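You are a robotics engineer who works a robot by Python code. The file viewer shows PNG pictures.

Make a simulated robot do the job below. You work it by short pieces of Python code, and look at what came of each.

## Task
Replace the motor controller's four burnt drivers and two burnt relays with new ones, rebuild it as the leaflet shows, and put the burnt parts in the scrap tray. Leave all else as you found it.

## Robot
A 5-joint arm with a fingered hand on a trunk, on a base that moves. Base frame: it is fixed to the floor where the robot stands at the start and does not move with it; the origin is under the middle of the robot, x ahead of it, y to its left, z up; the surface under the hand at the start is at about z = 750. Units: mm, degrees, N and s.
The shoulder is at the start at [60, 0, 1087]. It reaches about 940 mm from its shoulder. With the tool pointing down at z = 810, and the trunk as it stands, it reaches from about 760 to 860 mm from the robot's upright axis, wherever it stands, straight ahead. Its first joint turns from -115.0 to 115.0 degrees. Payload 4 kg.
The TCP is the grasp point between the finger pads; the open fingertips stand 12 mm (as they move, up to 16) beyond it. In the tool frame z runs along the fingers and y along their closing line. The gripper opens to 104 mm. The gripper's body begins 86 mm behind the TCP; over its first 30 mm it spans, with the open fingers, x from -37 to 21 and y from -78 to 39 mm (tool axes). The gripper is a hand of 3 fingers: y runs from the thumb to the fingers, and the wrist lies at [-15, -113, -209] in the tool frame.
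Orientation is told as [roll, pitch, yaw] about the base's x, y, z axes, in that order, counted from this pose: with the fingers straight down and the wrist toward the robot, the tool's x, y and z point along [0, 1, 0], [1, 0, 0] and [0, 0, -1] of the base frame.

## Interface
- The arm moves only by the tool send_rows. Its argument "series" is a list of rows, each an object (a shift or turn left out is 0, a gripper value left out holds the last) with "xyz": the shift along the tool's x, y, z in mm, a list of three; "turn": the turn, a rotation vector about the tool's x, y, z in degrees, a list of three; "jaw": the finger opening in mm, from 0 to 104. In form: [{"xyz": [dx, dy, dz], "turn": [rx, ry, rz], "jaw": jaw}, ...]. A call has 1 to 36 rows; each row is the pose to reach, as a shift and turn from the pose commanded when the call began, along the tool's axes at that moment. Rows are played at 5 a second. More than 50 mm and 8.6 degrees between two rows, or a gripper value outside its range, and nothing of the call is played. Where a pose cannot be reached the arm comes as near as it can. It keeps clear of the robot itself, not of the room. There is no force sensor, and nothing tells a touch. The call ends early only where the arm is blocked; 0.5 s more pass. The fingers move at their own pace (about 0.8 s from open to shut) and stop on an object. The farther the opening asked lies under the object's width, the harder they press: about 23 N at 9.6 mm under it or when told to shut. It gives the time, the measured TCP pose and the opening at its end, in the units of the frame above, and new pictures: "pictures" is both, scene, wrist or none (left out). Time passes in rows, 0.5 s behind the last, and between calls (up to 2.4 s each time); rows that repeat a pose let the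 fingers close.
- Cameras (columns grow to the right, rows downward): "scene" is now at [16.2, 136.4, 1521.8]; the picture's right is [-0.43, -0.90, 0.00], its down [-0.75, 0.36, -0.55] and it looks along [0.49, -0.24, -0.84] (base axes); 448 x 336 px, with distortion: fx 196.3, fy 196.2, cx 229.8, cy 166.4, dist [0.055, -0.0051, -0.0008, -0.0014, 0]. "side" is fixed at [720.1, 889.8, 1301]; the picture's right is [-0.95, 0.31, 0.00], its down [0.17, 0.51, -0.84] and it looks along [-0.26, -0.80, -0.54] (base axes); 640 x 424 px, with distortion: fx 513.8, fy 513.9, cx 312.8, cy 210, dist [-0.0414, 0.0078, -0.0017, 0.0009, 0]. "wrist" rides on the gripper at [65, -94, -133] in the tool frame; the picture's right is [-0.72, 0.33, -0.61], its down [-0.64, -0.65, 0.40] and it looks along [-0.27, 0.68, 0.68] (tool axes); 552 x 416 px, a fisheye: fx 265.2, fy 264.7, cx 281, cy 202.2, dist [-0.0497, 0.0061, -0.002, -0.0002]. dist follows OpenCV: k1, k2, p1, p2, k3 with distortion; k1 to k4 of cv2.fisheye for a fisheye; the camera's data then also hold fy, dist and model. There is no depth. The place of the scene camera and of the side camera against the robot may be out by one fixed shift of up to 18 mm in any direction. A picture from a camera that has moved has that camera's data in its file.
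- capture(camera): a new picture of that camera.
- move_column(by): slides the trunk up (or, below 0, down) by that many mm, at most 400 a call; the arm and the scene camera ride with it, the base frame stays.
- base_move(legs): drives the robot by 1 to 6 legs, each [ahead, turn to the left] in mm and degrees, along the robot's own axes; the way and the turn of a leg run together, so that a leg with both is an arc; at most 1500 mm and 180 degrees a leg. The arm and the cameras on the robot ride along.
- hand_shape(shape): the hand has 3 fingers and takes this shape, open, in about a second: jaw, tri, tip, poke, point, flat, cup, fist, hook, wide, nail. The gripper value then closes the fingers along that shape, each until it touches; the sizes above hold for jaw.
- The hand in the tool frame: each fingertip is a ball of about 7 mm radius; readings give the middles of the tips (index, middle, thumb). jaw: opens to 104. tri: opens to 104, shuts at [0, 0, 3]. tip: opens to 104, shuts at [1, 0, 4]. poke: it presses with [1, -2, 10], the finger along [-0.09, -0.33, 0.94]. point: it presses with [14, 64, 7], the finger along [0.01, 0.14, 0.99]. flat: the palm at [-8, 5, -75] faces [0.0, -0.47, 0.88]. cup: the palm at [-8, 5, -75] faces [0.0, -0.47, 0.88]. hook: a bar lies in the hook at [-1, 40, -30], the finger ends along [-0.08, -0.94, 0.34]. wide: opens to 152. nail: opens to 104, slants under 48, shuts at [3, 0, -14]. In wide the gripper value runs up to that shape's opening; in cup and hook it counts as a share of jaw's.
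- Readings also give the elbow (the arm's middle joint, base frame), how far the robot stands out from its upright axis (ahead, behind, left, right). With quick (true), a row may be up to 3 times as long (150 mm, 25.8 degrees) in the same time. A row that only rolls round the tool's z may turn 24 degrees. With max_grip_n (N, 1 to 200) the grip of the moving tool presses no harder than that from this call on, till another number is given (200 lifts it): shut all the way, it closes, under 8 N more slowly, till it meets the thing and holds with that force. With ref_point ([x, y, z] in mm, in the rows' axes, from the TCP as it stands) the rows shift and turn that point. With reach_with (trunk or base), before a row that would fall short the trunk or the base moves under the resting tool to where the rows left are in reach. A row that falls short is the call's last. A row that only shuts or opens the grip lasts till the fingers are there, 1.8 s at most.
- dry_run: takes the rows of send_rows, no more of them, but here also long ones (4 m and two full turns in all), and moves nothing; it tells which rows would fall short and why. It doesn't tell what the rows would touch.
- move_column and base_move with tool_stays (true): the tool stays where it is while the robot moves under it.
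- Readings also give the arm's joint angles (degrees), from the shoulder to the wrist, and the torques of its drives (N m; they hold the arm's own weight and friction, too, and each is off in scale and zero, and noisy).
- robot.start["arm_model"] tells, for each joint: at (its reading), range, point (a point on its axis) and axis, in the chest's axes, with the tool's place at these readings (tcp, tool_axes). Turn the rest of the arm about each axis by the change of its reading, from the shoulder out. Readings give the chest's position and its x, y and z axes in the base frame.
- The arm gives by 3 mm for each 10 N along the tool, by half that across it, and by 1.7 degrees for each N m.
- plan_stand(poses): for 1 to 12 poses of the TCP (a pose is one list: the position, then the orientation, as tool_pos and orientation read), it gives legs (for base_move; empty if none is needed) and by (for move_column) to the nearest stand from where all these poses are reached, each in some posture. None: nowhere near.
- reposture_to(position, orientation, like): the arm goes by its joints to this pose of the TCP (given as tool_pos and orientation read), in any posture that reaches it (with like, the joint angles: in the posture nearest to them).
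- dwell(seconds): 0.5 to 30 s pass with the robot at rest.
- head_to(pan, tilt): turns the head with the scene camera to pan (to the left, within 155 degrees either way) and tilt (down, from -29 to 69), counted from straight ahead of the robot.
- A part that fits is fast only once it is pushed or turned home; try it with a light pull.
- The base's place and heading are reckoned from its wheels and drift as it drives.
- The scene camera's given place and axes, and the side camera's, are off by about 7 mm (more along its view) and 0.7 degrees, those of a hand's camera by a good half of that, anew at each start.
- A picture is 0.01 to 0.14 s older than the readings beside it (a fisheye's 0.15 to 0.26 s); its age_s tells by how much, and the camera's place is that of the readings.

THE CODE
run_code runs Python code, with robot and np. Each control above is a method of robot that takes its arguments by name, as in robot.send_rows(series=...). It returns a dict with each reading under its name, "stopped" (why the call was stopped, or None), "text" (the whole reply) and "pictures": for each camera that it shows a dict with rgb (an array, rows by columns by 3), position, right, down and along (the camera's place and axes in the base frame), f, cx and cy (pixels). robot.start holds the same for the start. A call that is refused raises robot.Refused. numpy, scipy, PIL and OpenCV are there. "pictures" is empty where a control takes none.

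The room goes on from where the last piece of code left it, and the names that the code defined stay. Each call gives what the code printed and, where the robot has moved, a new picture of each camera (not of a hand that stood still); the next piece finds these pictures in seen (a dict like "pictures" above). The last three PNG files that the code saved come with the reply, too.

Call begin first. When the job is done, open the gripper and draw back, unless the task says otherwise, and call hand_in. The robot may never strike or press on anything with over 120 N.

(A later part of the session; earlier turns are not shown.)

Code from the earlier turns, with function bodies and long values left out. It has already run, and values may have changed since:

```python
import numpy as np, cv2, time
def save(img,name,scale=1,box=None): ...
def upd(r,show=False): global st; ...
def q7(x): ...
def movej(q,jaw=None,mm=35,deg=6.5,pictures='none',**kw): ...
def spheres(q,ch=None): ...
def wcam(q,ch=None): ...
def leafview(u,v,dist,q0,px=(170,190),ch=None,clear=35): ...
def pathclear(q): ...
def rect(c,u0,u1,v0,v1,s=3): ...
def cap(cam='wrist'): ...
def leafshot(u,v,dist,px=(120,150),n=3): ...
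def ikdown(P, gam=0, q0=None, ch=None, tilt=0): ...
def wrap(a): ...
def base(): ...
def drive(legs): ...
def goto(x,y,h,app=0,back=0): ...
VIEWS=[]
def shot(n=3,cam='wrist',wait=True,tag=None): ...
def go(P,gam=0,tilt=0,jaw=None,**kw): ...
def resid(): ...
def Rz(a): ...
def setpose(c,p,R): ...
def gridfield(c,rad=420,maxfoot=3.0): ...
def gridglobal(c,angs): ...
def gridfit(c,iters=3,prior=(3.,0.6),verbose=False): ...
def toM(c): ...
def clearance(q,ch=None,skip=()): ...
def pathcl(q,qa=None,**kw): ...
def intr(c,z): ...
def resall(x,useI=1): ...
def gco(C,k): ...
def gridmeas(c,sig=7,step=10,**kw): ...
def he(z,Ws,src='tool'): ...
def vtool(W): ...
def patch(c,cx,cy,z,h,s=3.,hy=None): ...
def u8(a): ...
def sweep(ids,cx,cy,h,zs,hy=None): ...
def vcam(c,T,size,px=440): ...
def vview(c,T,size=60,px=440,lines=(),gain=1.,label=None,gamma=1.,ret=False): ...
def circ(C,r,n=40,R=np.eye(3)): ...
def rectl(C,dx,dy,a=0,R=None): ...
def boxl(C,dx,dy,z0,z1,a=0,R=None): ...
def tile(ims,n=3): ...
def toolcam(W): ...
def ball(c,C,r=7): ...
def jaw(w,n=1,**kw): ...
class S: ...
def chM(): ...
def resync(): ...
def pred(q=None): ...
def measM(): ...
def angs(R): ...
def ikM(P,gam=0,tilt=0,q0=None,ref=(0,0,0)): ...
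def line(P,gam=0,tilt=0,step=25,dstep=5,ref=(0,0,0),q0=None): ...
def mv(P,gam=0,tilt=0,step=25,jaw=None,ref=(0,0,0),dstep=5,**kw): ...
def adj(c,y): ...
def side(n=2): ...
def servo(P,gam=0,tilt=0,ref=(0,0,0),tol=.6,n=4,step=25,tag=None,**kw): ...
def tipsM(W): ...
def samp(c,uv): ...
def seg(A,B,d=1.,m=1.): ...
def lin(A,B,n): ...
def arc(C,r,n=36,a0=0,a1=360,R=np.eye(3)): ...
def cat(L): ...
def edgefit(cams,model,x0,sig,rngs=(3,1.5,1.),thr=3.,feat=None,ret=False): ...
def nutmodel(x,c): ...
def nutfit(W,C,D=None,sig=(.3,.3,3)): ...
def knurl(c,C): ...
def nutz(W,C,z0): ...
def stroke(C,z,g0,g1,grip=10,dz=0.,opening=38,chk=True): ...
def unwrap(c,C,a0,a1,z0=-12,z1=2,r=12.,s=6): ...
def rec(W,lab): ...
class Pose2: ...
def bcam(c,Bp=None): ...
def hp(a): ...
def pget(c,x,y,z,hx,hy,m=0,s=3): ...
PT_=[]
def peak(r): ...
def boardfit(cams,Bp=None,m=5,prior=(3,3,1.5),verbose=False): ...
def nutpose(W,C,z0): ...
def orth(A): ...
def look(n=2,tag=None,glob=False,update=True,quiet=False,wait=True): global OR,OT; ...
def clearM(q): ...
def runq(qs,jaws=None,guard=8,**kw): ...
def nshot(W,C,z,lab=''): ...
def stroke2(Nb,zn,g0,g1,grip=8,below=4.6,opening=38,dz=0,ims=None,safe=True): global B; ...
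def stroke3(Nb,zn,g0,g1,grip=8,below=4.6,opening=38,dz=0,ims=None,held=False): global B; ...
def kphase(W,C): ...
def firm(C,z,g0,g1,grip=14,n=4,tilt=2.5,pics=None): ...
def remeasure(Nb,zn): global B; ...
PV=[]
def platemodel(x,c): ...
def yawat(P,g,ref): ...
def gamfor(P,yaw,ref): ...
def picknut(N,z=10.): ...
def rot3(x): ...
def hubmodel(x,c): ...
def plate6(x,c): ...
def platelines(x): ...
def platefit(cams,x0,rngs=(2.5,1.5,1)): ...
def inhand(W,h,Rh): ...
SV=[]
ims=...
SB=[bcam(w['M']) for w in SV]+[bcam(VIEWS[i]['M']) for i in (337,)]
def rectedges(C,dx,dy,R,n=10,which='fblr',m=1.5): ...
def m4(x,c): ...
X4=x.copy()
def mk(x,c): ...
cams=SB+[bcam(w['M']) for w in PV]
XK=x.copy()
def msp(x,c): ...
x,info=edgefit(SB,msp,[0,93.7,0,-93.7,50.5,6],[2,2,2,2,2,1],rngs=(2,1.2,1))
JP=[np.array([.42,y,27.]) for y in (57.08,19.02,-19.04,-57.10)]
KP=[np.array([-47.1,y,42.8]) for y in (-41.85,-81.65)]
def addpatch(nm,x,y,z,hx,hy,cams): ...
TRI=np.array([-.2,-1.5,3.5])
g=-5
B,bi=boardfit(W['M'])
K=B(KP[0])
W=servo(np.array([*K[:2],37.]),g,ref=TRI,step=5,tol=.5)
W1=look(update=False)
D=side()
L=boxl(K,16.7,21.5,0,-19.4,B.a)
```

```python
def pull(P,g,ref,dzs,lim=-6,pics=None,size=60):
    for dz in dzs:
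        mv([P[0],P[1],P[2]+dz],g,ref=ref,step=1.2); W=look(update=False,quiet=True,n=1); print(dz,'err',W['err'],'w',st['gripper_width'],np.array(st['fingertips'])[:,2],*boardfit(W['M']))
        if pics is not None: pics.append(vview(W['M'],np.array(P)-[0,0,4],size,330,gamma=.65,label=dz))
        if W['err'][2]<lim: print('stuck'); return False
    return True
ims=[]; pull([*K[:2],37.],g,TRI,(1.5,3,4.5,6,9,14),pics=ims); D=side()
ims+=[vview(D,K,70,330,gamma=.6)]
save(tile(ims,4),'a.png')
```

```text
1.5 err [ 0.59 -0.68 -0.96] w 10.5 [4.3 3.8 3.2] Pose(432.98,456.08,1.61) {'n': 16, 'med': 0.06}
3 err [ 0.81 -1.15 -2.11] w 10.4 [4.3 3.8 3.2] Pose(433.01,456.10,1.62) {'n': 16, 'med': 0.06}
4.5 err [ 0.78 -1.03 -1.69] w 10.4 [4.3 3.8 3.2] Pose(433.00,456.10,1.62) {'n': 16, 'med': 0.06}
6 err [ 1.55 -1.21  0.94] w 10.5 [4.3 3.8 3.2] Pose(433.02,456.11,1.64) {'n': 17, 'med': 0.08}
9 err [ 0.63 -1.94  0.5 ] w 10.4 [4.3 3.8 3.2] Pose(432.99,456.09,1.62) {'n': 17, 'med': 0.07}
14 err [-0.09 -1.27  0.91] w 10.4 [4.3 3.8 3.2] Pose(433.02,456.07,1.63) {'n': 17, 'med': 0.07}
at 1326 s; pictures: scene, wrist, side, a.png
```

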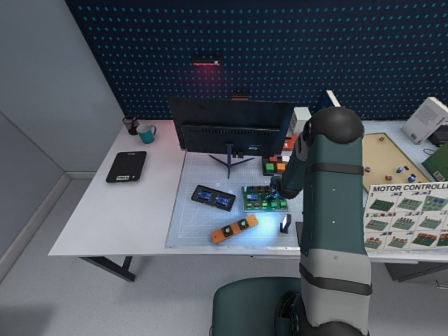

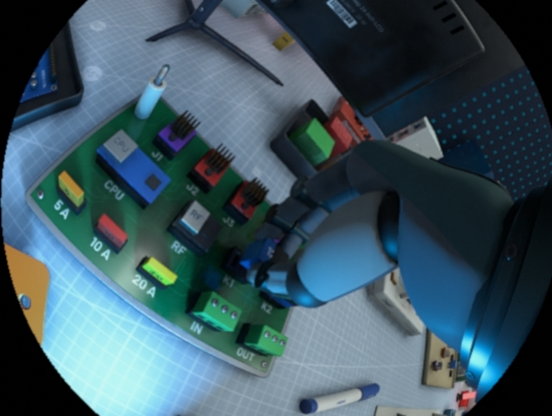

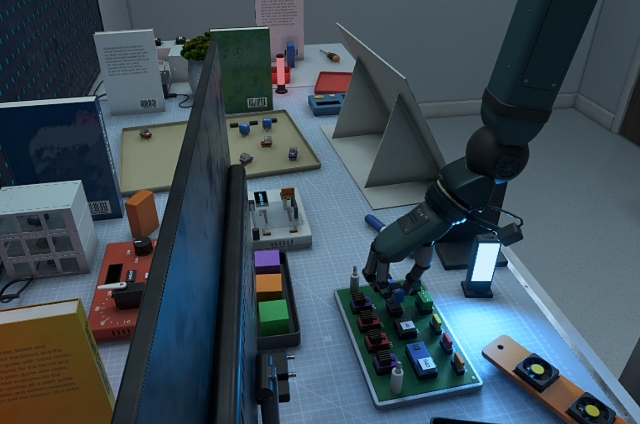

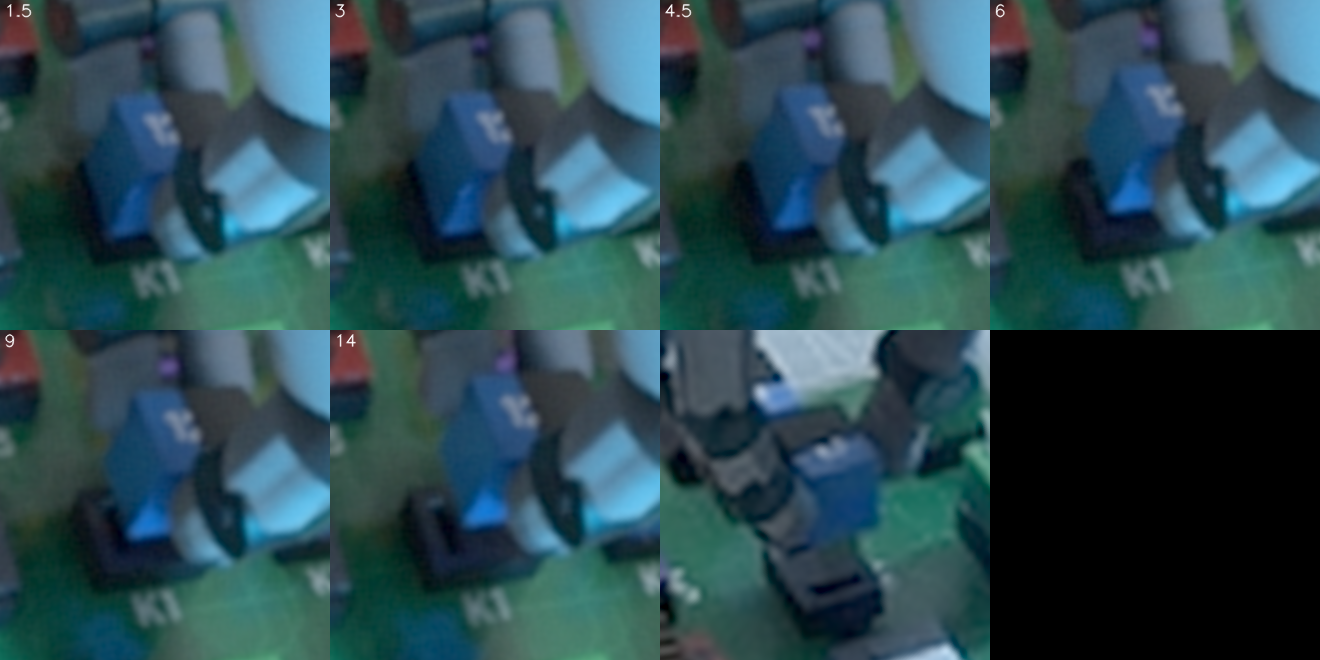

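```python
def setdown(P,g,ref,z0,zexp,opening,up=35):
    # lower till the arm is held back, then open
    W=servo(np.array([P[0],P[1],z0]),g,ref=ref,tol=.8,step=10,n=2)
    z=zexp+1.2
    for i in range(6):
        mv([P[0],P[1],z],g,ref=ref,step=1.5); W=look(update=False,quiet=True,n=1); za=(W['p']+W['R']@ref)[2]; print('  cmd %.1f at %.2f'%(z,za))
        if za-z>.9 or z<zexp-3: break
        z-=1.2
    mv([P[0],P[1],za-.3],g,ref=ref)
    jaw(opening,max_grip_n=5); W2=look(update=False,quiet=True)
    mv([P[0],P[1],za+up],g,ref=ref,step=6); W3=look(quiet=True)
    return W,W2,W3
SLOT=[(475,315),(475,280),(475,245),(410,315),(410,280),(410,245)]
mv([*K[:2],95],g,ref=TRI,step=12); mv([*SLOT[3],95],g,ref=TRI,step=15)
Wa,Wb,Wc=setdown(SLOT[3],g,TRI,28,18.5,29)
mv([*SLOT[3],90],0,ref=TRI); Wd=look(quiet=True)
mv([440,330,90],0,ref=TRI); We=look(quiet=True,n=4)
mv([430,340,95],-28,ref=TRI); Wf=look(quiet=True,n=4)
T=np.array([*SLOT[3],12]); Ks=B(KP[0]-[0,0,19.4])
save(tile([vview(Wb['M'],T,55,gamma=.7),vview(Wc['M'],T,55,gamma=.7),vview(side(3),T,55,gamma=.7),vview(Wd['M'],Ks,40,gamma=.5),vview(We['M'],Ks,40,gamma=.5),vview(Wf['M'],Ks,40,gamma=.5)]),'a.png')
```

```text
#354 servo [410 315  28] e [ 0.67 -0.75 -0.29] ang [-9.98 -5.03 -0.22] it 1 w 10.4 n 758 0.95
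  cmd 19.7 at 20.77
at 1343 s; pictures: scene, wrist, side, a.png
```

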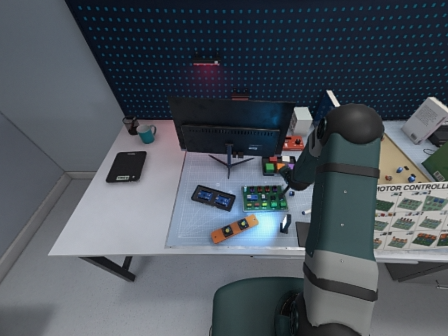

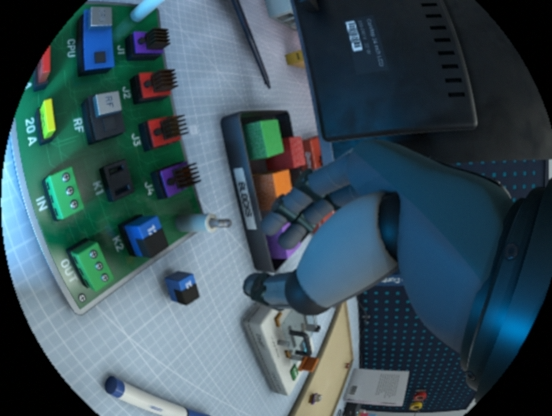

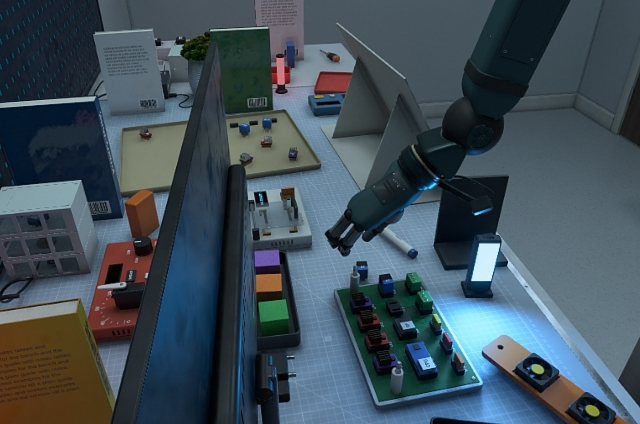

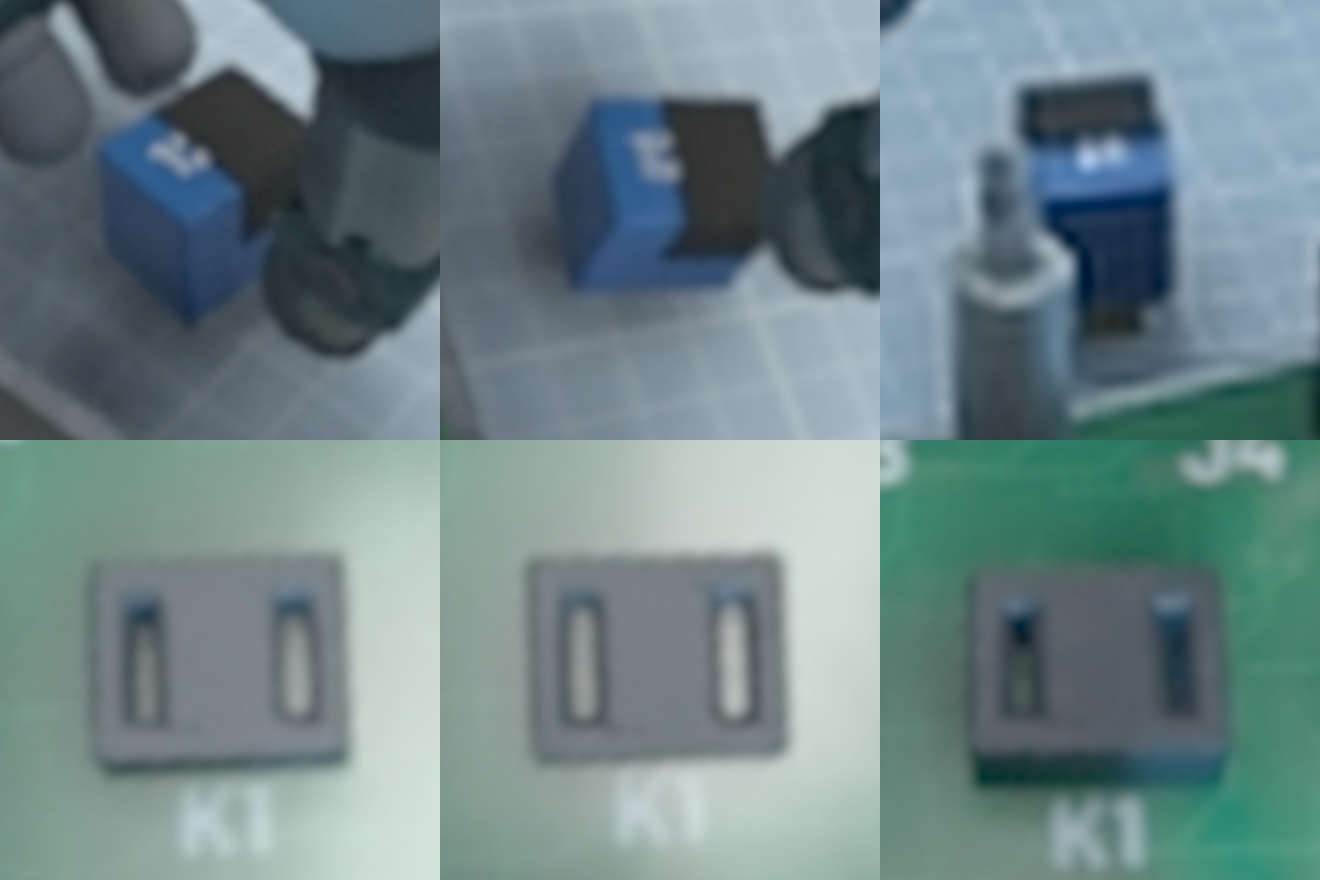

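```python
K=B(KP[1]); g=-9; ti=10
mv([*K[:2],95],g,ti,ref=TRI,jaw=25); W=look(); B,bi=boardfit(W['M']); print(B,bi); K=B(KP[1])
mv([*K[:2],58],g,ti,ref=TRI,step=8); W=servo(np.array([*K[:2],50.]),g,ti,ref=TRI,step=4,tol=.7); D=side(); print(st['fingertips'])
stud=B([0,-93.3,68.2])
save(tile([vview(W['M'],K+[20,0,10],90,660,gamma=.6),vview(D,K+[20,0,15],100,660,gamma=.6)],2),'a.png')
```

```text
#361 tool [388.24 373.22  97.32] ang [-1.11 -8.97 10.06] err [-0.77 -0.61 -1.32] w 25.2 | n 1325 0.125 0.97 [-0.93 -0.35  0.74  0.03 -0.03 -0.05]
Pose(432.95,456.11,1.65) {'n': 18, 'med': 0.06}
#363 servo [388.23 373.14  50.  ] e [-0.02 -0.14  0.02] ang [-1.07 -8.96 10.08] it 2 w 25.2 n 931 0.91
[[8.4, 20.6, 4.0], [-8.2, 19.5, 4.1], [0.6, -20.1, 2.7]]
at 1349 s; pictures: scene, wrist, side, a.png
```

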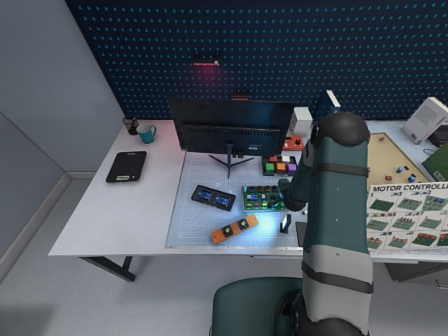

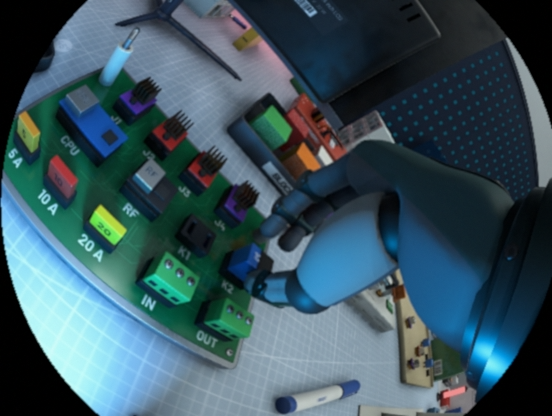

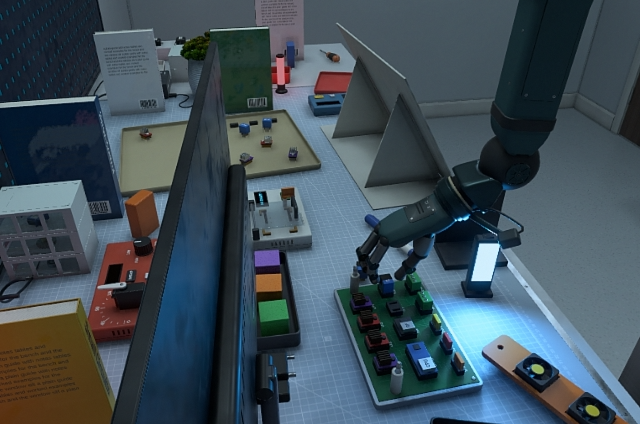

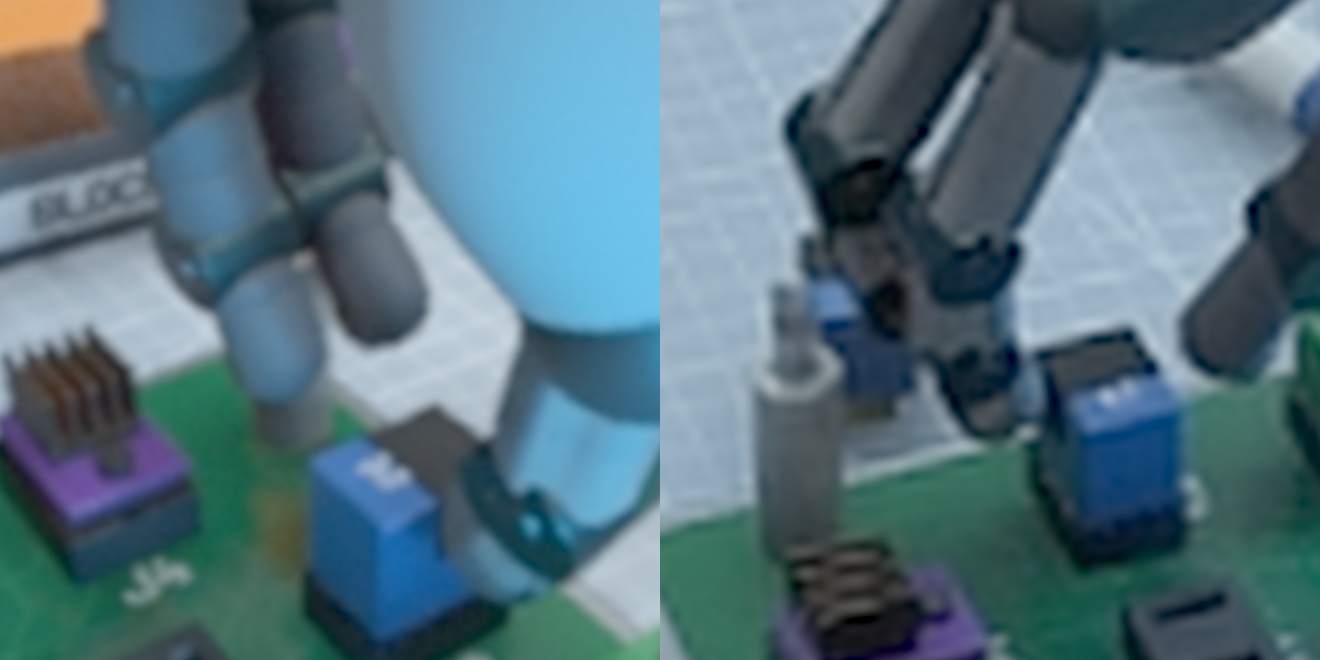

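```python
g=-7; ti=7
def pull(P,g,ref,dzs,lim=-6,pics=None,size=60,ti=0):
    for dz in dzs:
        mv([P[0],P[1],P[2]+dz],g,ti,ref=ref,step=1.2); W=look(update=False,quiet=True,n=1); print(dz,'err',W['err'],'w',st['gripper_width'],np.array(st['fingertips'])[:,2],*boardfit(W['M']))
        if pics is not None: pics.append(vview(W['M'],np.array(P)-[0,0,4],size,330,gamma=.65,label=dz))
        if W['err'][2]<lim: print('stuck'); return False
    return True
W=servo(np.array([*K[:2],37.6]),g,ti,ref=TRI,step=3,tol=.6,n=2); print(st['fingertips'])
jaw(0,max_grip_n=6); jaw(0,max_grip_n=14); W1=look(update=False); print(st['fingertips'],B.inv(np.array(tipsM(W1)))-KP[1])
ims=[vview(W['M'],K-[0,0,9],60,330,gamma=.65),vview(W1['M'],K-[0,0,9],60,330,gamma=.65)]
ok=pull([*K[:2],37.6],g,TRI,(3,6,14),pics=ims,ti=ti); ims+=[vview(side(),K,70,330,gamma=.6)]
save(tile(ims,3),'a.png')
```

```text
#365 servo [388.23 373.14  37.6 ] e [-0.76  0.29 -0.17] ang [-2.81 -7.03  6.84] it 2 w 24.7 n 888 0.95
[[8.4, 20.6, 4.0], [-8.8, 20.9, 4.0], [0.6, -20.1, 2.7]]
#366 tool [389.28 373.57  40.37] ang [-2.88 -6.97  6.63] err [ 0.7  -0.43 -0.66] w 11.2 | n 897 0.137 0.93 [-0.49 -0.36  0.72 -0.   -0.12 -0.04]
[[9.2, 10.2, 4.0], [-8.0, 13.4, 4.3], [0.0, -14.1, 2.6]] [[ 12.43   8.18  -6.3 ]
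 [ 14.04  -9.11  -4.16]
 [-12.63   1.18  -6.62]]
3 err [ 0.2  -0.28 -2.94] w 10.2 [4.  4.3 2.6] Pose(432.99,456.10,1.63) {'n': 17, 'med': 0.08}
6 err [ 1.1  -0.97 -4.5 ] w 10.0 [4.  4.  2.6] Pose(432.96,456.14,1.63) {'n': 17, 'med': 0.09}
14 err [ 1.38 -1.45 -1.27] w 10.0 [4.  4.  2.6] Pose(432.97,456.10,1.62) {'n': 17, 'med': 0.07}
at 1359 s; pictures: scene, wrist, side, a.png
```

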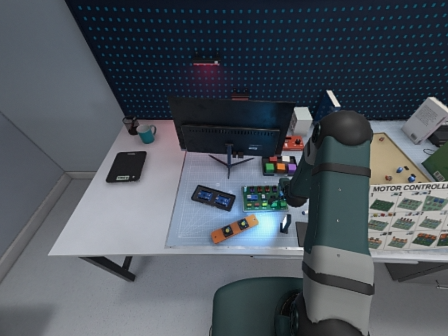

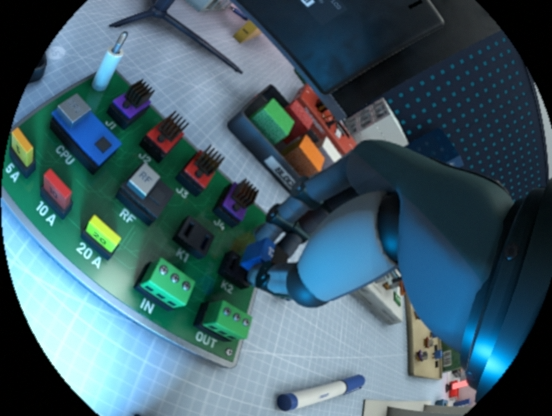

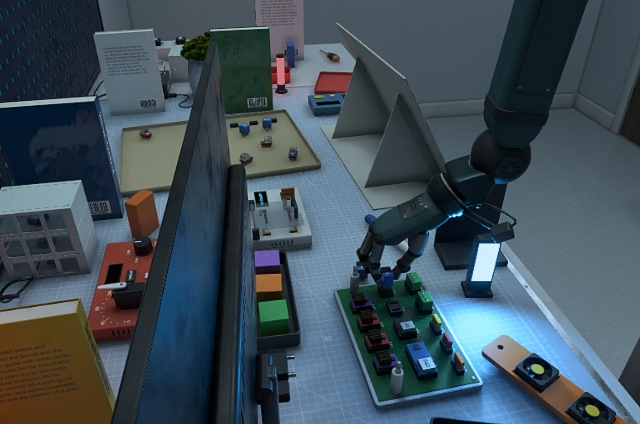

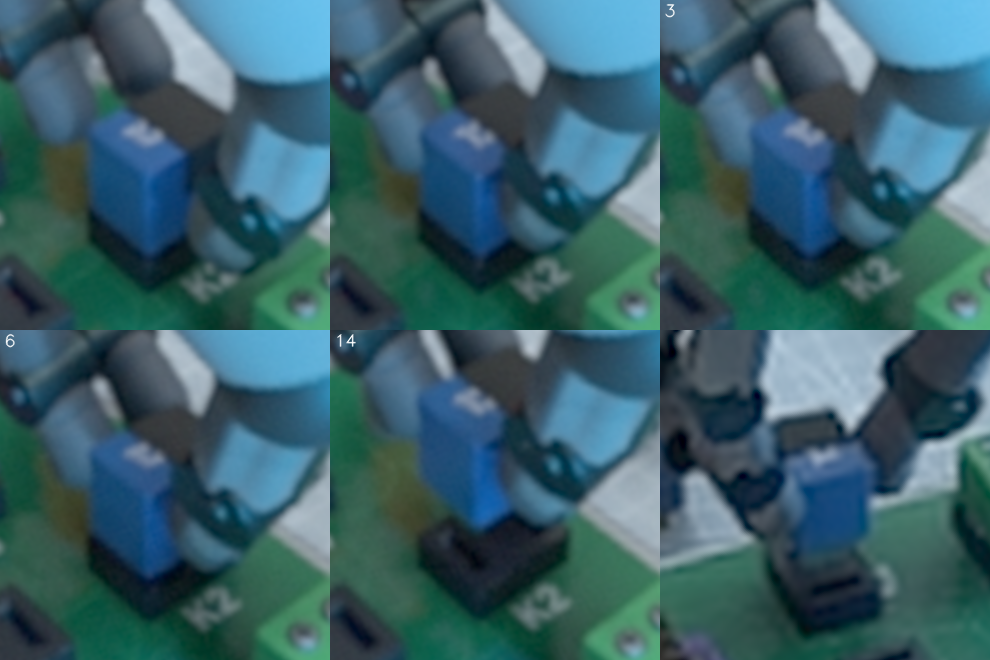

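```python
def boxedges(C,R,dx,dy,z0,z1,cam,n=8,m=1.2,skip=()):
    # visible edges of a box (centre of reference C, z from z0 to z1); hidden ones collapse to weight-free duplicates
    out=[]; cl=R.T@(cam['position']-C); a,b=dx/2,dy/2
    vis={'x+':cl[0]>a,'x-':cl[0]<-a,'y+':cl[1]>b,'y-':cl[1]<-b,'z+':cl[2]>z1}
    f=lambda u,v,w:C+R@[u,v,w]
    for sx,nx in ((1,'x+'),(-1,'x-')):
        out.append((('t'+nx),True,f(sx*a,-b+m,z1),f(sx*a,b-m,z1))); out.append(('b'+nx,vis[nx],f(sx*a,-b+m,z0),f(sx*a,b-m,z0)))
        for sy,ny in ((1,'y+'),(-1,'y-')): out.append((nx+ny,vis[nx] or vis[ny],f(sx*a,sy*b,z0+m),f(sx*a,sy*b,z1-m)))
    for sy,ny in ((1,'y+'),(-1,'y-')):
        out.append(('t'+ny,True,f(-a+m,sy*b,z1),f(a-m,sy*b,z1))); out.append(('b'+ny,vis[ny],f(-a+m,sy*b,z0),f(a-m,sy*b,z0)))
    return out
RD=(16.7,21.5,19.3)
def relaymodel(x0):
    cache={}
    def m(x,c):
        key=id(c)
        if key not in cache: cache[key]=[e[1] for e in boxedges(np.array(x0[:3]),rot3(x0[3:6]),RD[0],RD[1],-RD[2],0,c)]
        E=boxedges(x[:3],rot3(x[3:6]),RD[0],RD[1],-RD[2],0,c)
        return cat([lin(e[2],e[3],8) for e,v in zip(E,cache[key]) if v])
    return m
def relaylines(x): return boxl(x[:3],RD[0],RD[1],0,-RD[2],R=rot3(x[3:6]))
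x0=np.array([410,315,26.5,0,0,-8.4]); cams=[w['M'] for w in (Wb,Wc,Wd,We,Wf)]
x,info=edgefit(cams,relaymodel(x0),x0,[2,2,2,.01,.01,5],rngs=(3,2,1.2,1)); print(x,info); BURNT={'K1':x.copy()}; RH=x[2]
save(tile([vview(c,x[:3]-[0,0,10],50,330,lines=relaylines(x),gamma=.7) for c in cams],3),'b.png')
def setdown(P,g,ref,z0,zexp,opening,up=35,ti=0):
    W=servo(np.array([P[0],P[1],z0]),g,ti,ref=ref,tol=.8,step=10,n=2)
    z=zexp-.3
    for i in range(4):
        mv([P[0],P[1],z],g,ti,ref=ref,step=1.5); W=look(update=False,quiet=True,n=1); za=(W['p']+W['R']@ref)[2]; print('  cmd %.1f at %.2f'%(z,za))
        if za-z>1.1 or za<zexp+.4: break
        z-=1.
    jaw(opening,max_grip_n=5); W2=look(update=False,quiet=True)
    mv([P[0],P[1],za+up],g,ti,ref=ref,step=6); W3=look(quiet=True)
    return W,W2,W3
mv([*K[:2],95],g,ti,ref=TRI,step=12); mv([*SLOT[4],95],g,ti,ref=TRI,step=15)
Wa,Wb,Wc=setdown(SLOT[4],g,TRI,29,RH-5.4,27,ti=ti)
x0=np.array([*SLOT[4],RH,0,0,angs(Wa['R'])[0]+4.4]); x,info=edgefit([Wb['M'],Wc['M']],relaymodel(x0),x0,[2,2,.01,.01,.01,5],rngs=(3,2,1.2,1)); print(x,info); BURNT['K2']=x.copy()
save(tile([vview(w['M'],x[:3]-[0,0,10],50,330,lines=relaylines(x),gamma=.7) for w in (Wa,Wb,Wc)],3),'a.png')
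```

```text
[410.82 315.68  26.22   0.    -0.    -8.2 ] {'n': 325, 'of': 360, 'med': 0.19, 'sd': array([0.08, 0.09, 0.16, 0.01, 0.01, 0.22])}
#371 servo [410 280  29] e [-0.19 -0.06 -0.15] ang [-11.99  -7.08   7.24] it 2 w 10.6 n 647 0.92
  cmd 20.5 at 21.07
[410.84 278.69  26.21   0.    -0.    -7.37] {'n': 100, 'of': 144, 'med': 0.27, 'sd': array([0.07, 0.08, 0.01, 0.01, 0.01, 0.48])}
at 1371 s; pictures: scene, wrist, side, b.png, a.png
```

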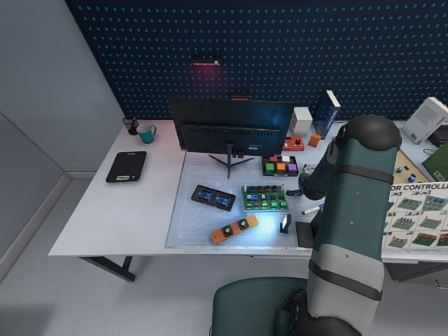

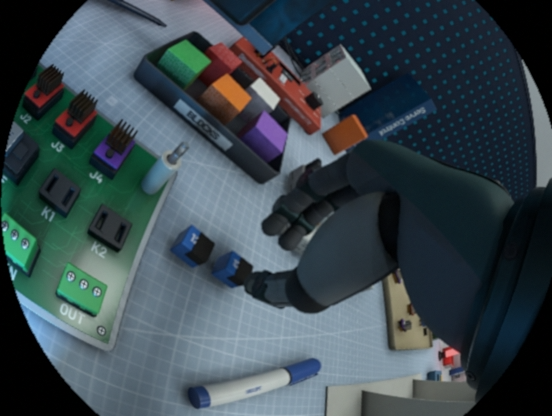

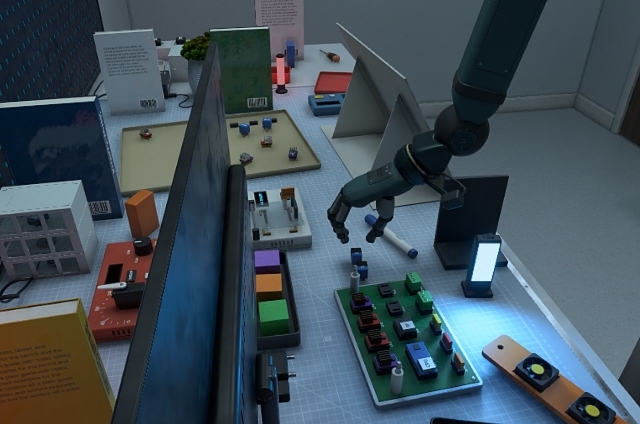

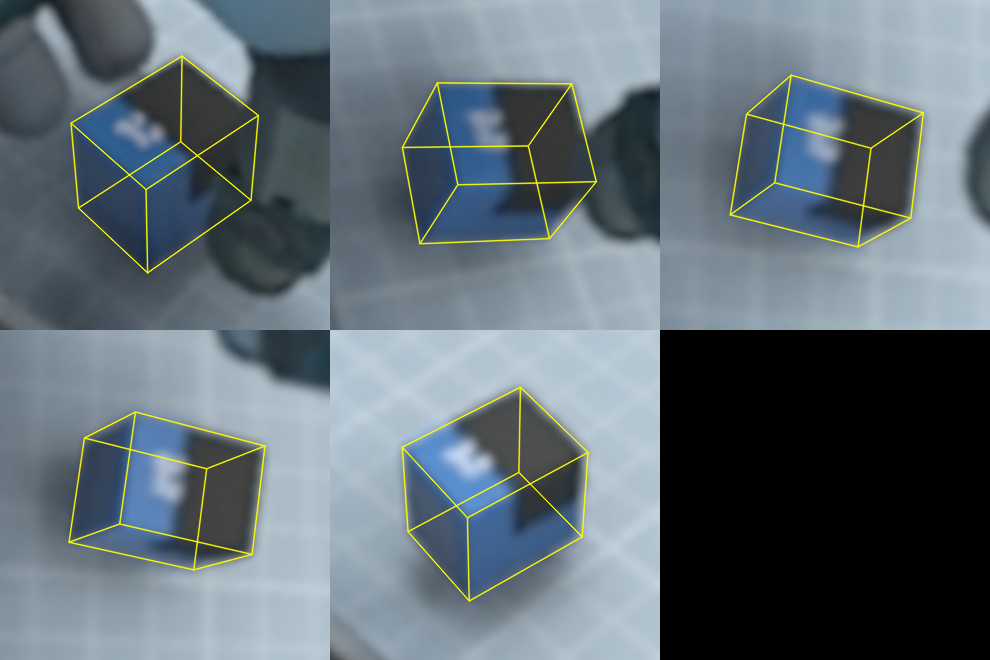

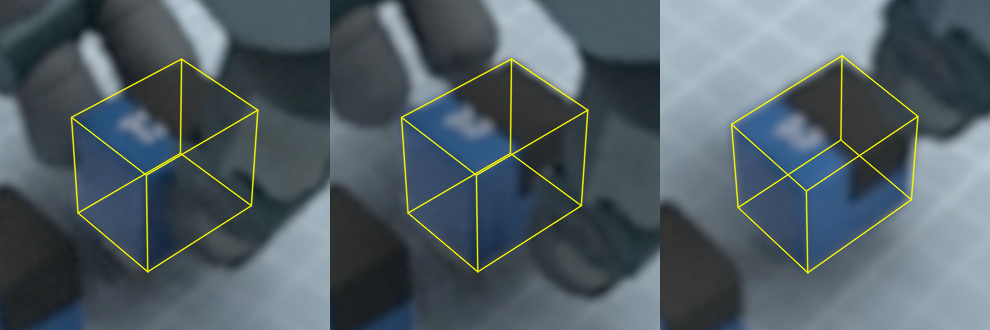

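```python
HSK=np.array([4.2,0,0])
K=B(JP[2]+HSK); g=gamfor([*K[:2],37],B.a,TRI); print(g)
mv([*SLOT[4],100],0,ref=TRI); mv([*K[:2],100],g,ref=TRI,jaw=25); mv([*K[:2],58],g,ref=TRI,step=12); W=look(); B,bi=boardfit(W['M']); print(B,bi); K=B(JP[2]+HSK)
W=servo(np.array([*K[:2],37.3]),g,ref=TRI,step=4,tol=.5); print(st['fingertips'])
jaw(0,max_grip_n=6); print(st['gripper_width'],st['fingertips']); jaw(0,max_grip_n=13); W1=look(update=False); print(st['fingertips'],B.inv(np.array(tipsM(W1)))-JP[2]-HSK); D=side()
save(tile([vview(w['M'],K,60,440,gamma=.65) for w in (W,W1)]+[vview(D,K,70,440,gamma=.6)],3),'a.png')
```

```text
-3.8898765424103785
#375 tool [439.47 438.75  62.04] ang [ 1.65 -3.79  0.26] err [-0.13  1.06  0.56] w 24.7 | n 1293 0.107 0.98 [ 0.14 -0.25 -0.47  0.04 -0.03 -0.01]
Pose(432.94,456.02,1.66) {'n': 16, 'med': 0.06}
#377 servo [438.11 437.12  37.3 ] e [ 0.42  0.02 -0.44] ang [ 1.6  -3.82 -0.26] it 2 w 24.7 n 1134 0.96
[[8.1, 19.9, 3.6], [-8.5, 20.0, 4.2], [-0.8, -19.7, 2.6]]
11.9 [[8.6, 11.6, 5.7], [-8.1, 12.0, 3.3], [-0.4, -17.3, 2.6]]
#378 tool [439.88 437.72  40.42] ang [ 1.61 -3.83 -0.2 ] err [-0.16  0.1   0.09] w 10.9 | n 1136 0.104 0.94 [-0.23 -0.18 -0.37  0.02  0.01 -0.03]
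[[8.9, 10.2, 3.6], [-8.4, 10.3, 4.3], [-0.5, -14.9, 3.2]] [[ 11.98   9.18   9.2 ]
 [ 12.07  -8.13   9.65]
 [-13.12  -0.15  10.31]]
at 1381 s; pictures: scene, wrist, side, a.png
```

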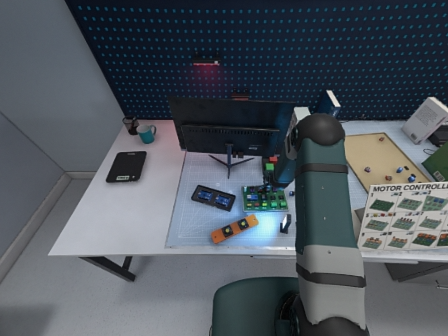

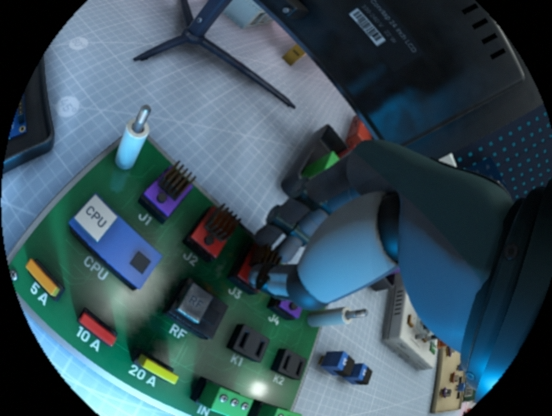

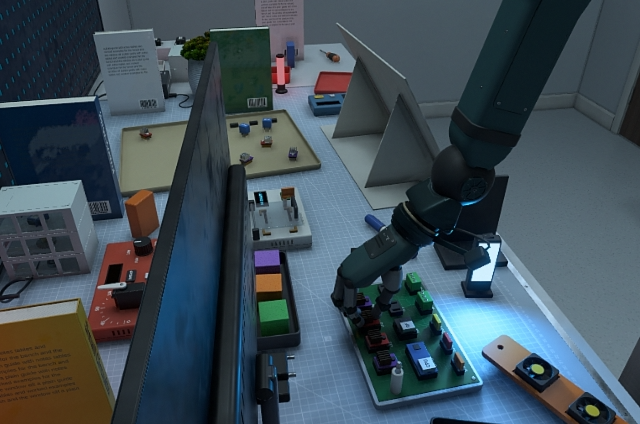

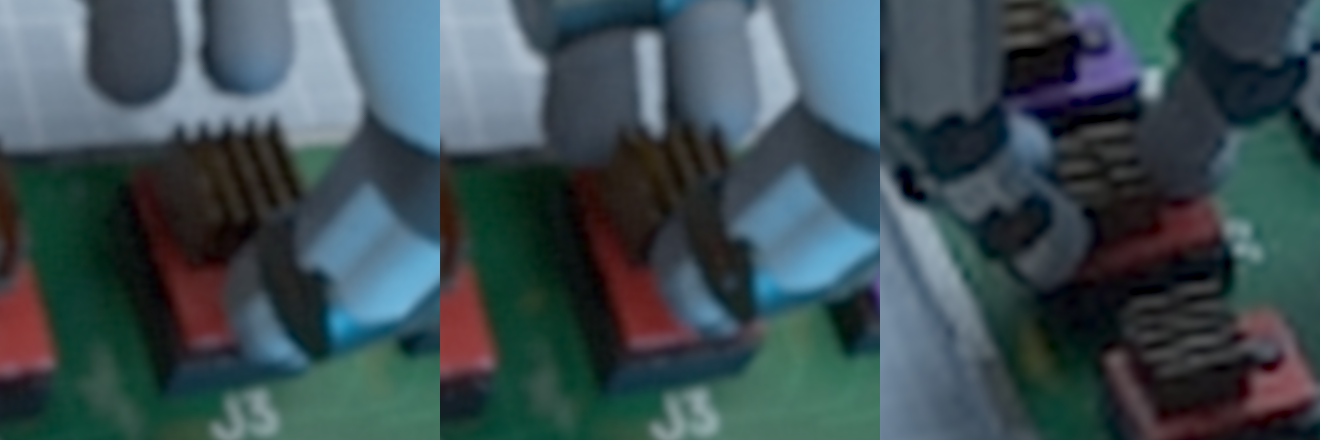

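```python
ims=[]; ok=pull([*K[:2],37.3],g,TRI,(2.5,5,7.5,10,16),pics=ims,lim=-7); ims+=[vview(side(),K,70,330,gamma=.6)]
save(tile(ims,3),'a.png'); print(st['fingertips'])
```

```text
2.5 err [ 0.26 -0.32 -1.81] w 10.2 [3.6 4.5 2.2] Pose(432.98,456.07,1.66) {'n': 15, 'med': 0.07}
5 err [ 0.5  -0.23 -2.46] w 9.2 [3.6 4.5 3. ] Pose(432.93,456.08,1.65) {'n': 15, 'med': 0.06}
7.5 err [-0.87  0.07  1.04] w 9.2 [3.6 4.5 3. ] Pose(432.97,456.05,1.66) {'n': 15, 'med': 0.06}
10 err [-0.99  0.06  1.86] w 9.2 [3.6 4.5 3. ] Pose(432.93,456.04,1.66) {'n': 15, 'med': 0.06}
16 err [-0.37 -0.16  1.75] w 9.2 [3.6 4.5 3. ] Pose(432.93,456.01,1.65) {'n': 15, 'med': 0.06}
[[8.9, 10.2, 3.6], [-8.5, 10.5, 4.5], [0.7, -16.0, 3.0]]
at 1389 s; pictures: scene, wrist, side, a.png
```

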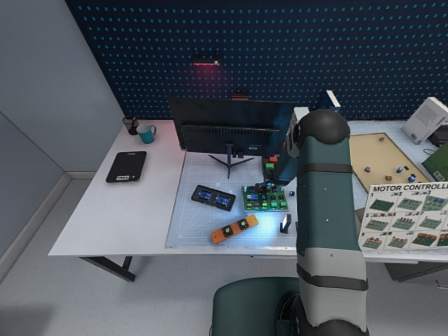

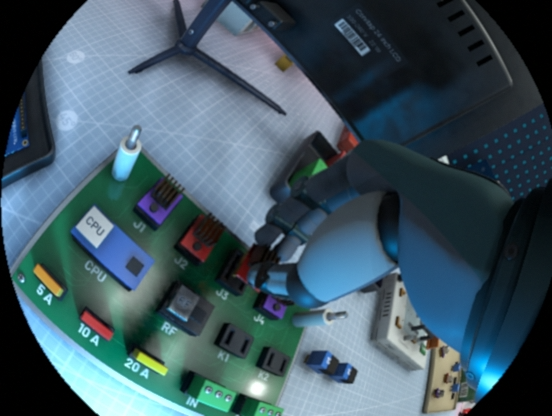

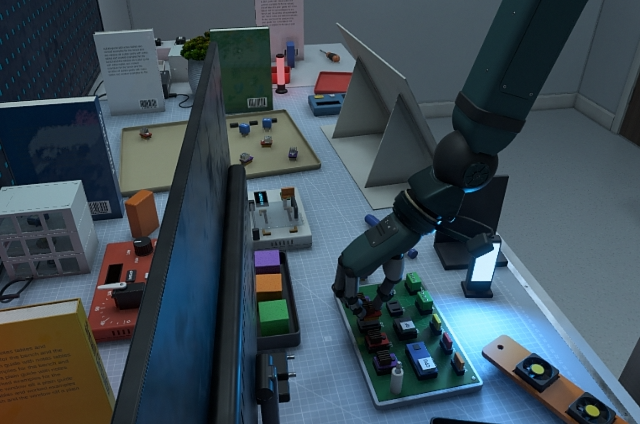

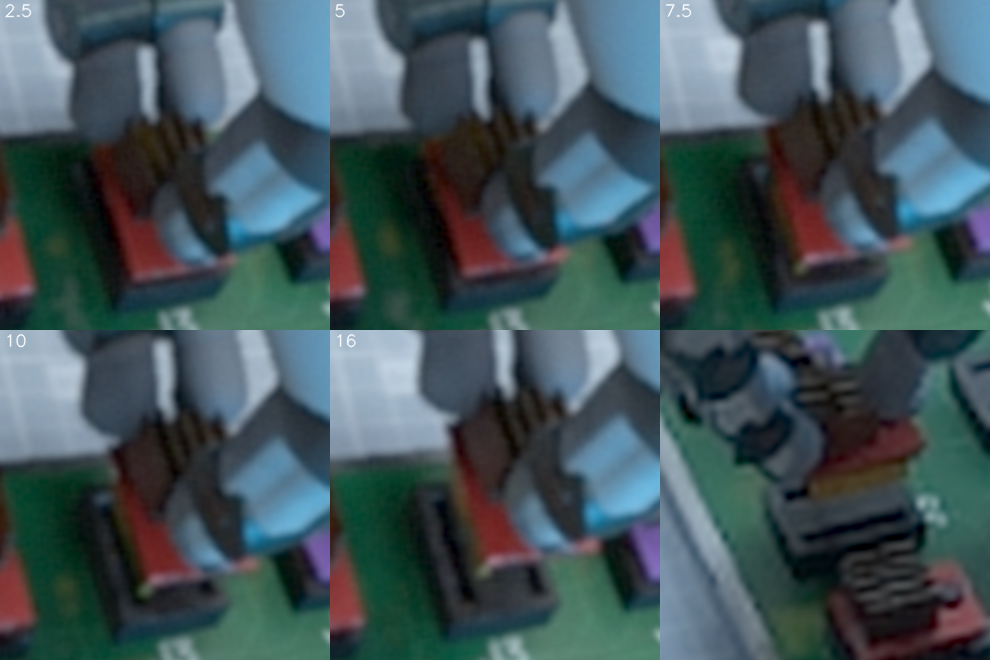

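```python
mv([*K[:2],105],g,ref=TRI,step=12); mv([*SLOT[0],105],g,ref=TRI,step=15)
Wa,Wb,Wc=setdown(SLOT[0],g,TRI,29,20.2,26)
mv([*SLOT[0],95],0,ref=TRI); Wd=look(quiet=True)
mv([480,370,95],0,ref=TRI); We=look(quiet=True,n=4)
mv([465,320,95],-28,ref=TRI); Wf=look(quiet=True,n=4)
T=np.array([*SLOT[0],10]); Ks=B(JP[2]-[0,0,3.6])
save(tile([vview(Wb['M'],T,55,gamma=.7),vview(Wf['M'],T,55,gamma=.7),vview(side(3),T,55,gamma=.7),vview(Wd['M'],Ks,45,gamma=.5),vview(We['M'],Ks,45,gamma=.5),vview(Wf['M'],Ks,45,gamma=.5)]),'a.png')
```

```text
#385 servo [475 315  29] e [-0.69  0.2  -0.29] ang [-9.9  -3.84 -0.09] it 2 w 10.9 n 819 0.98
  cmd 19.9 at 20.97
  cmd 18.9 at 20.46
at 1409 s; pictures: scene, wrist, side, a.png
```

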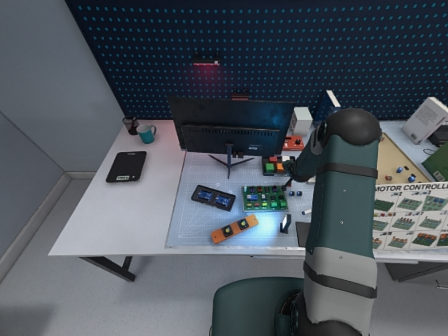

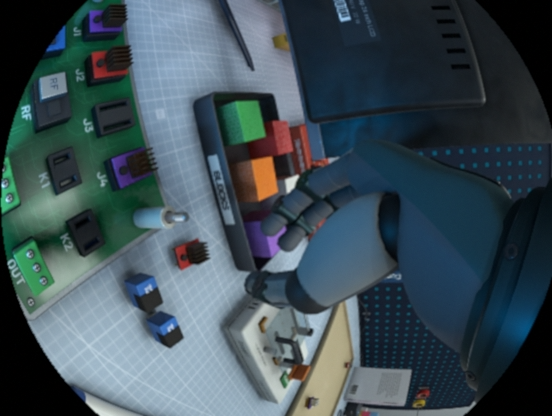

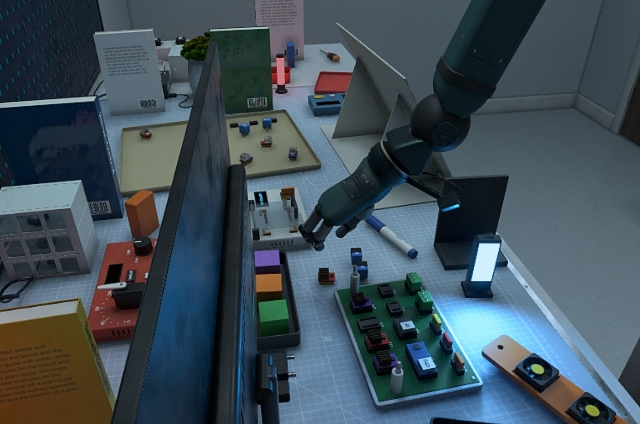

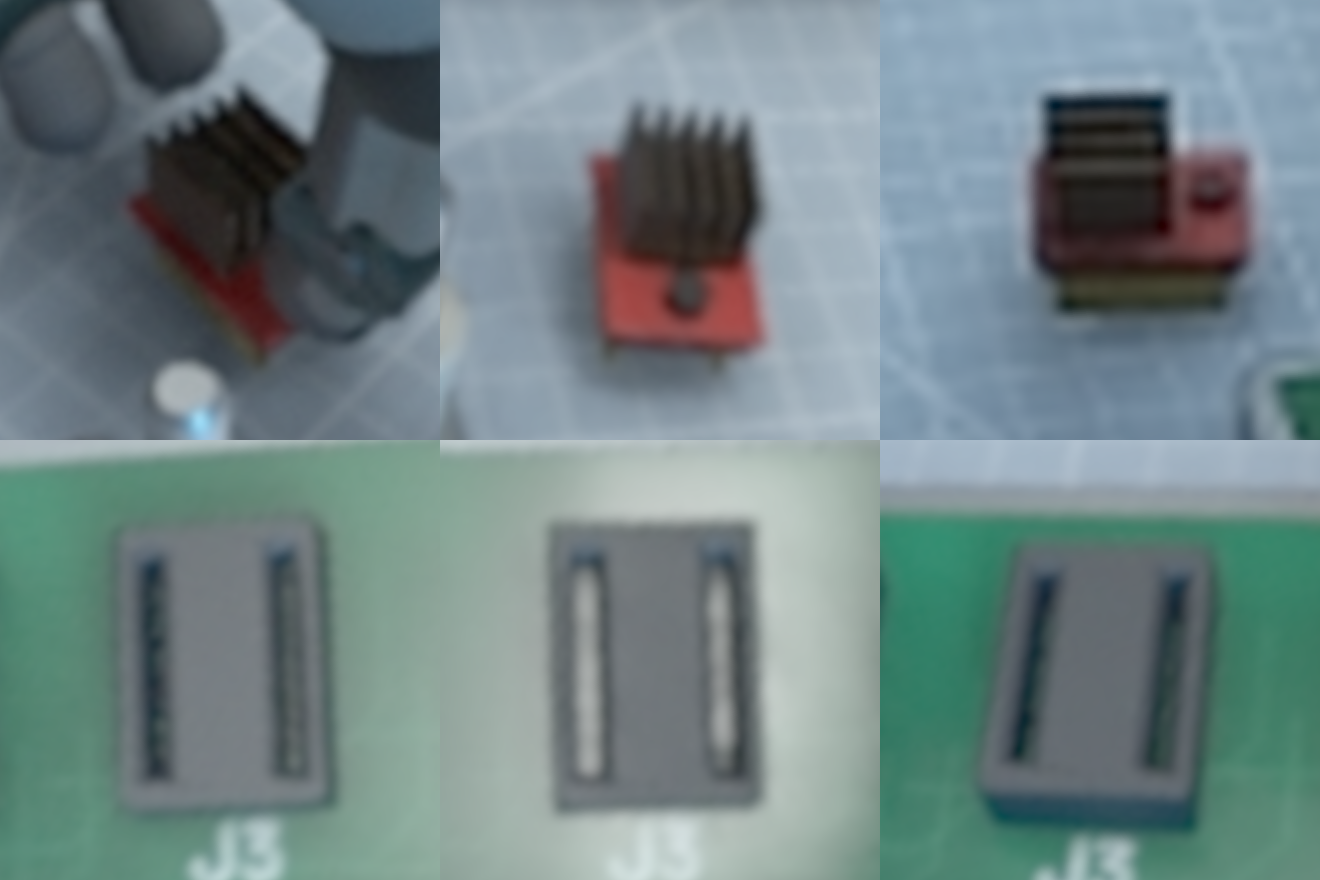

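```python
BURNT['J3']=np.array([*SLOT[0],10.6,0,0,-10.])
def pulldriver(k,slot):
    global B
    K=B(JP[k]+HSK); g=max(gamfor([*K[:2],37],B.a,TRI),-5)
    p,R=pred(); mv([p[0],p[1],105],0,ref=TRI); mv([*K[:2],105],g,ref=TRI,jaw=25); mv([*K[:2],56],g,ref=TRI,step=12); W=look(quiet=True); B,bi=boardfit(W['M']); K=B(JP[k]+HSK)
    W=servo(np.array([*K[:2],37.2]),g,ref=TRI,step=4,tol=.6)
    jaw(0,max_grip_n=6); jaw(0,max_grip_n=13); W1=look(update=False,quiet=True,tag='insocket'); print(B.inv(np.array(tipsM(W1)))-JP[k]-HSK)
    ims=[vview(W1['M'],K,60,330,gamma=.65)]
    ok=pull([*K[:2],37.2],g,TRI,(5,14),pics=ims,lim=-7); assert ok and st['gripper_width']>6
    mv([*K[:2],105],g,ref=TRI,step=12); mv([*slot,105],g,ref=TRI,step=18)
    Wa,Wb,Wc=setdown(slot,g,TRI,29,20.2,26); ims.append(vview(Wc['M'],[*slot,10],60,330,gamma=.7))
    BURNT['J%d'%(k+1)]=np.array([*slot,10.6,0,0,angs(Wa['R'])[0]-angs(W1['R'])[0]+B.a])
    return ims
ims=pulldriver(3,SLOT[1])+pulldriver(1,SLOT[2])
save(tile(ims,4),'a.png')
```

```text
#395 servo [439.24 399.18  37.2 ] e [-0.07  0.24  0.  ] ang [-0.75 -4.98  0.09] it 2 w 25.3 n 1047 0.97
[[ 12.85   9.21   8.79]
 [ 12.58  -9.13  10.38]
 [-13.92   0.95  10.57]]
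5 err [ 0.23  0.06 -3.96] w 10.5 [3.9 3.9 2.9] Pose(432.93,456.10,1.65) {'n': 15, 'med': 0.05}
14 err [-1.45 -1.15  0.6 ] w 10.1 [3.9 3.9 2.9] Pose(432.95,456.09,1.67) {'n': 17, 'med': 0.06}
#399 servo [475 280  29] e [ 0.18 -0.09  0.03] ang [-11.24  -5.14  -0.18] it 1 w 10.1 n 705 0.97
  cmd 19.9 at 20.56
#404 servo [436.96 475.16  37.2 ] e [ 0.46 -0.43  0.12] ang [ 1.61 -1.12 -0.19] it 1 w 25.5 n 1180 0.98
[[ 12.42   9.17  10.17]
 [ 12.4   -9.42  10.93]
 [-14.29  -0.27  11.43]]
5 err [-0.27  0.11 -3.24] w 11.0 [3.4 4.5 3. ] Pose(432.88,456.06,1.66) {'n': 14, 'med': 0.06}
14 err [ 0.12  0.65 -0.18] w 10.5 [3.4 4.5 3.2] Pose(432.86,456.04,1.64) {'n': 14, 'med': 0.06}
#409 servo [475 245  29] e [-0.42  0.32  0.54] ang [-20.11  -1.07  -0.16] it 2 w 10.6 n 736 0.96
  cmd 19.9 at 21.29
at 1463 s; pictures: scene, wrist, side, a.png
```

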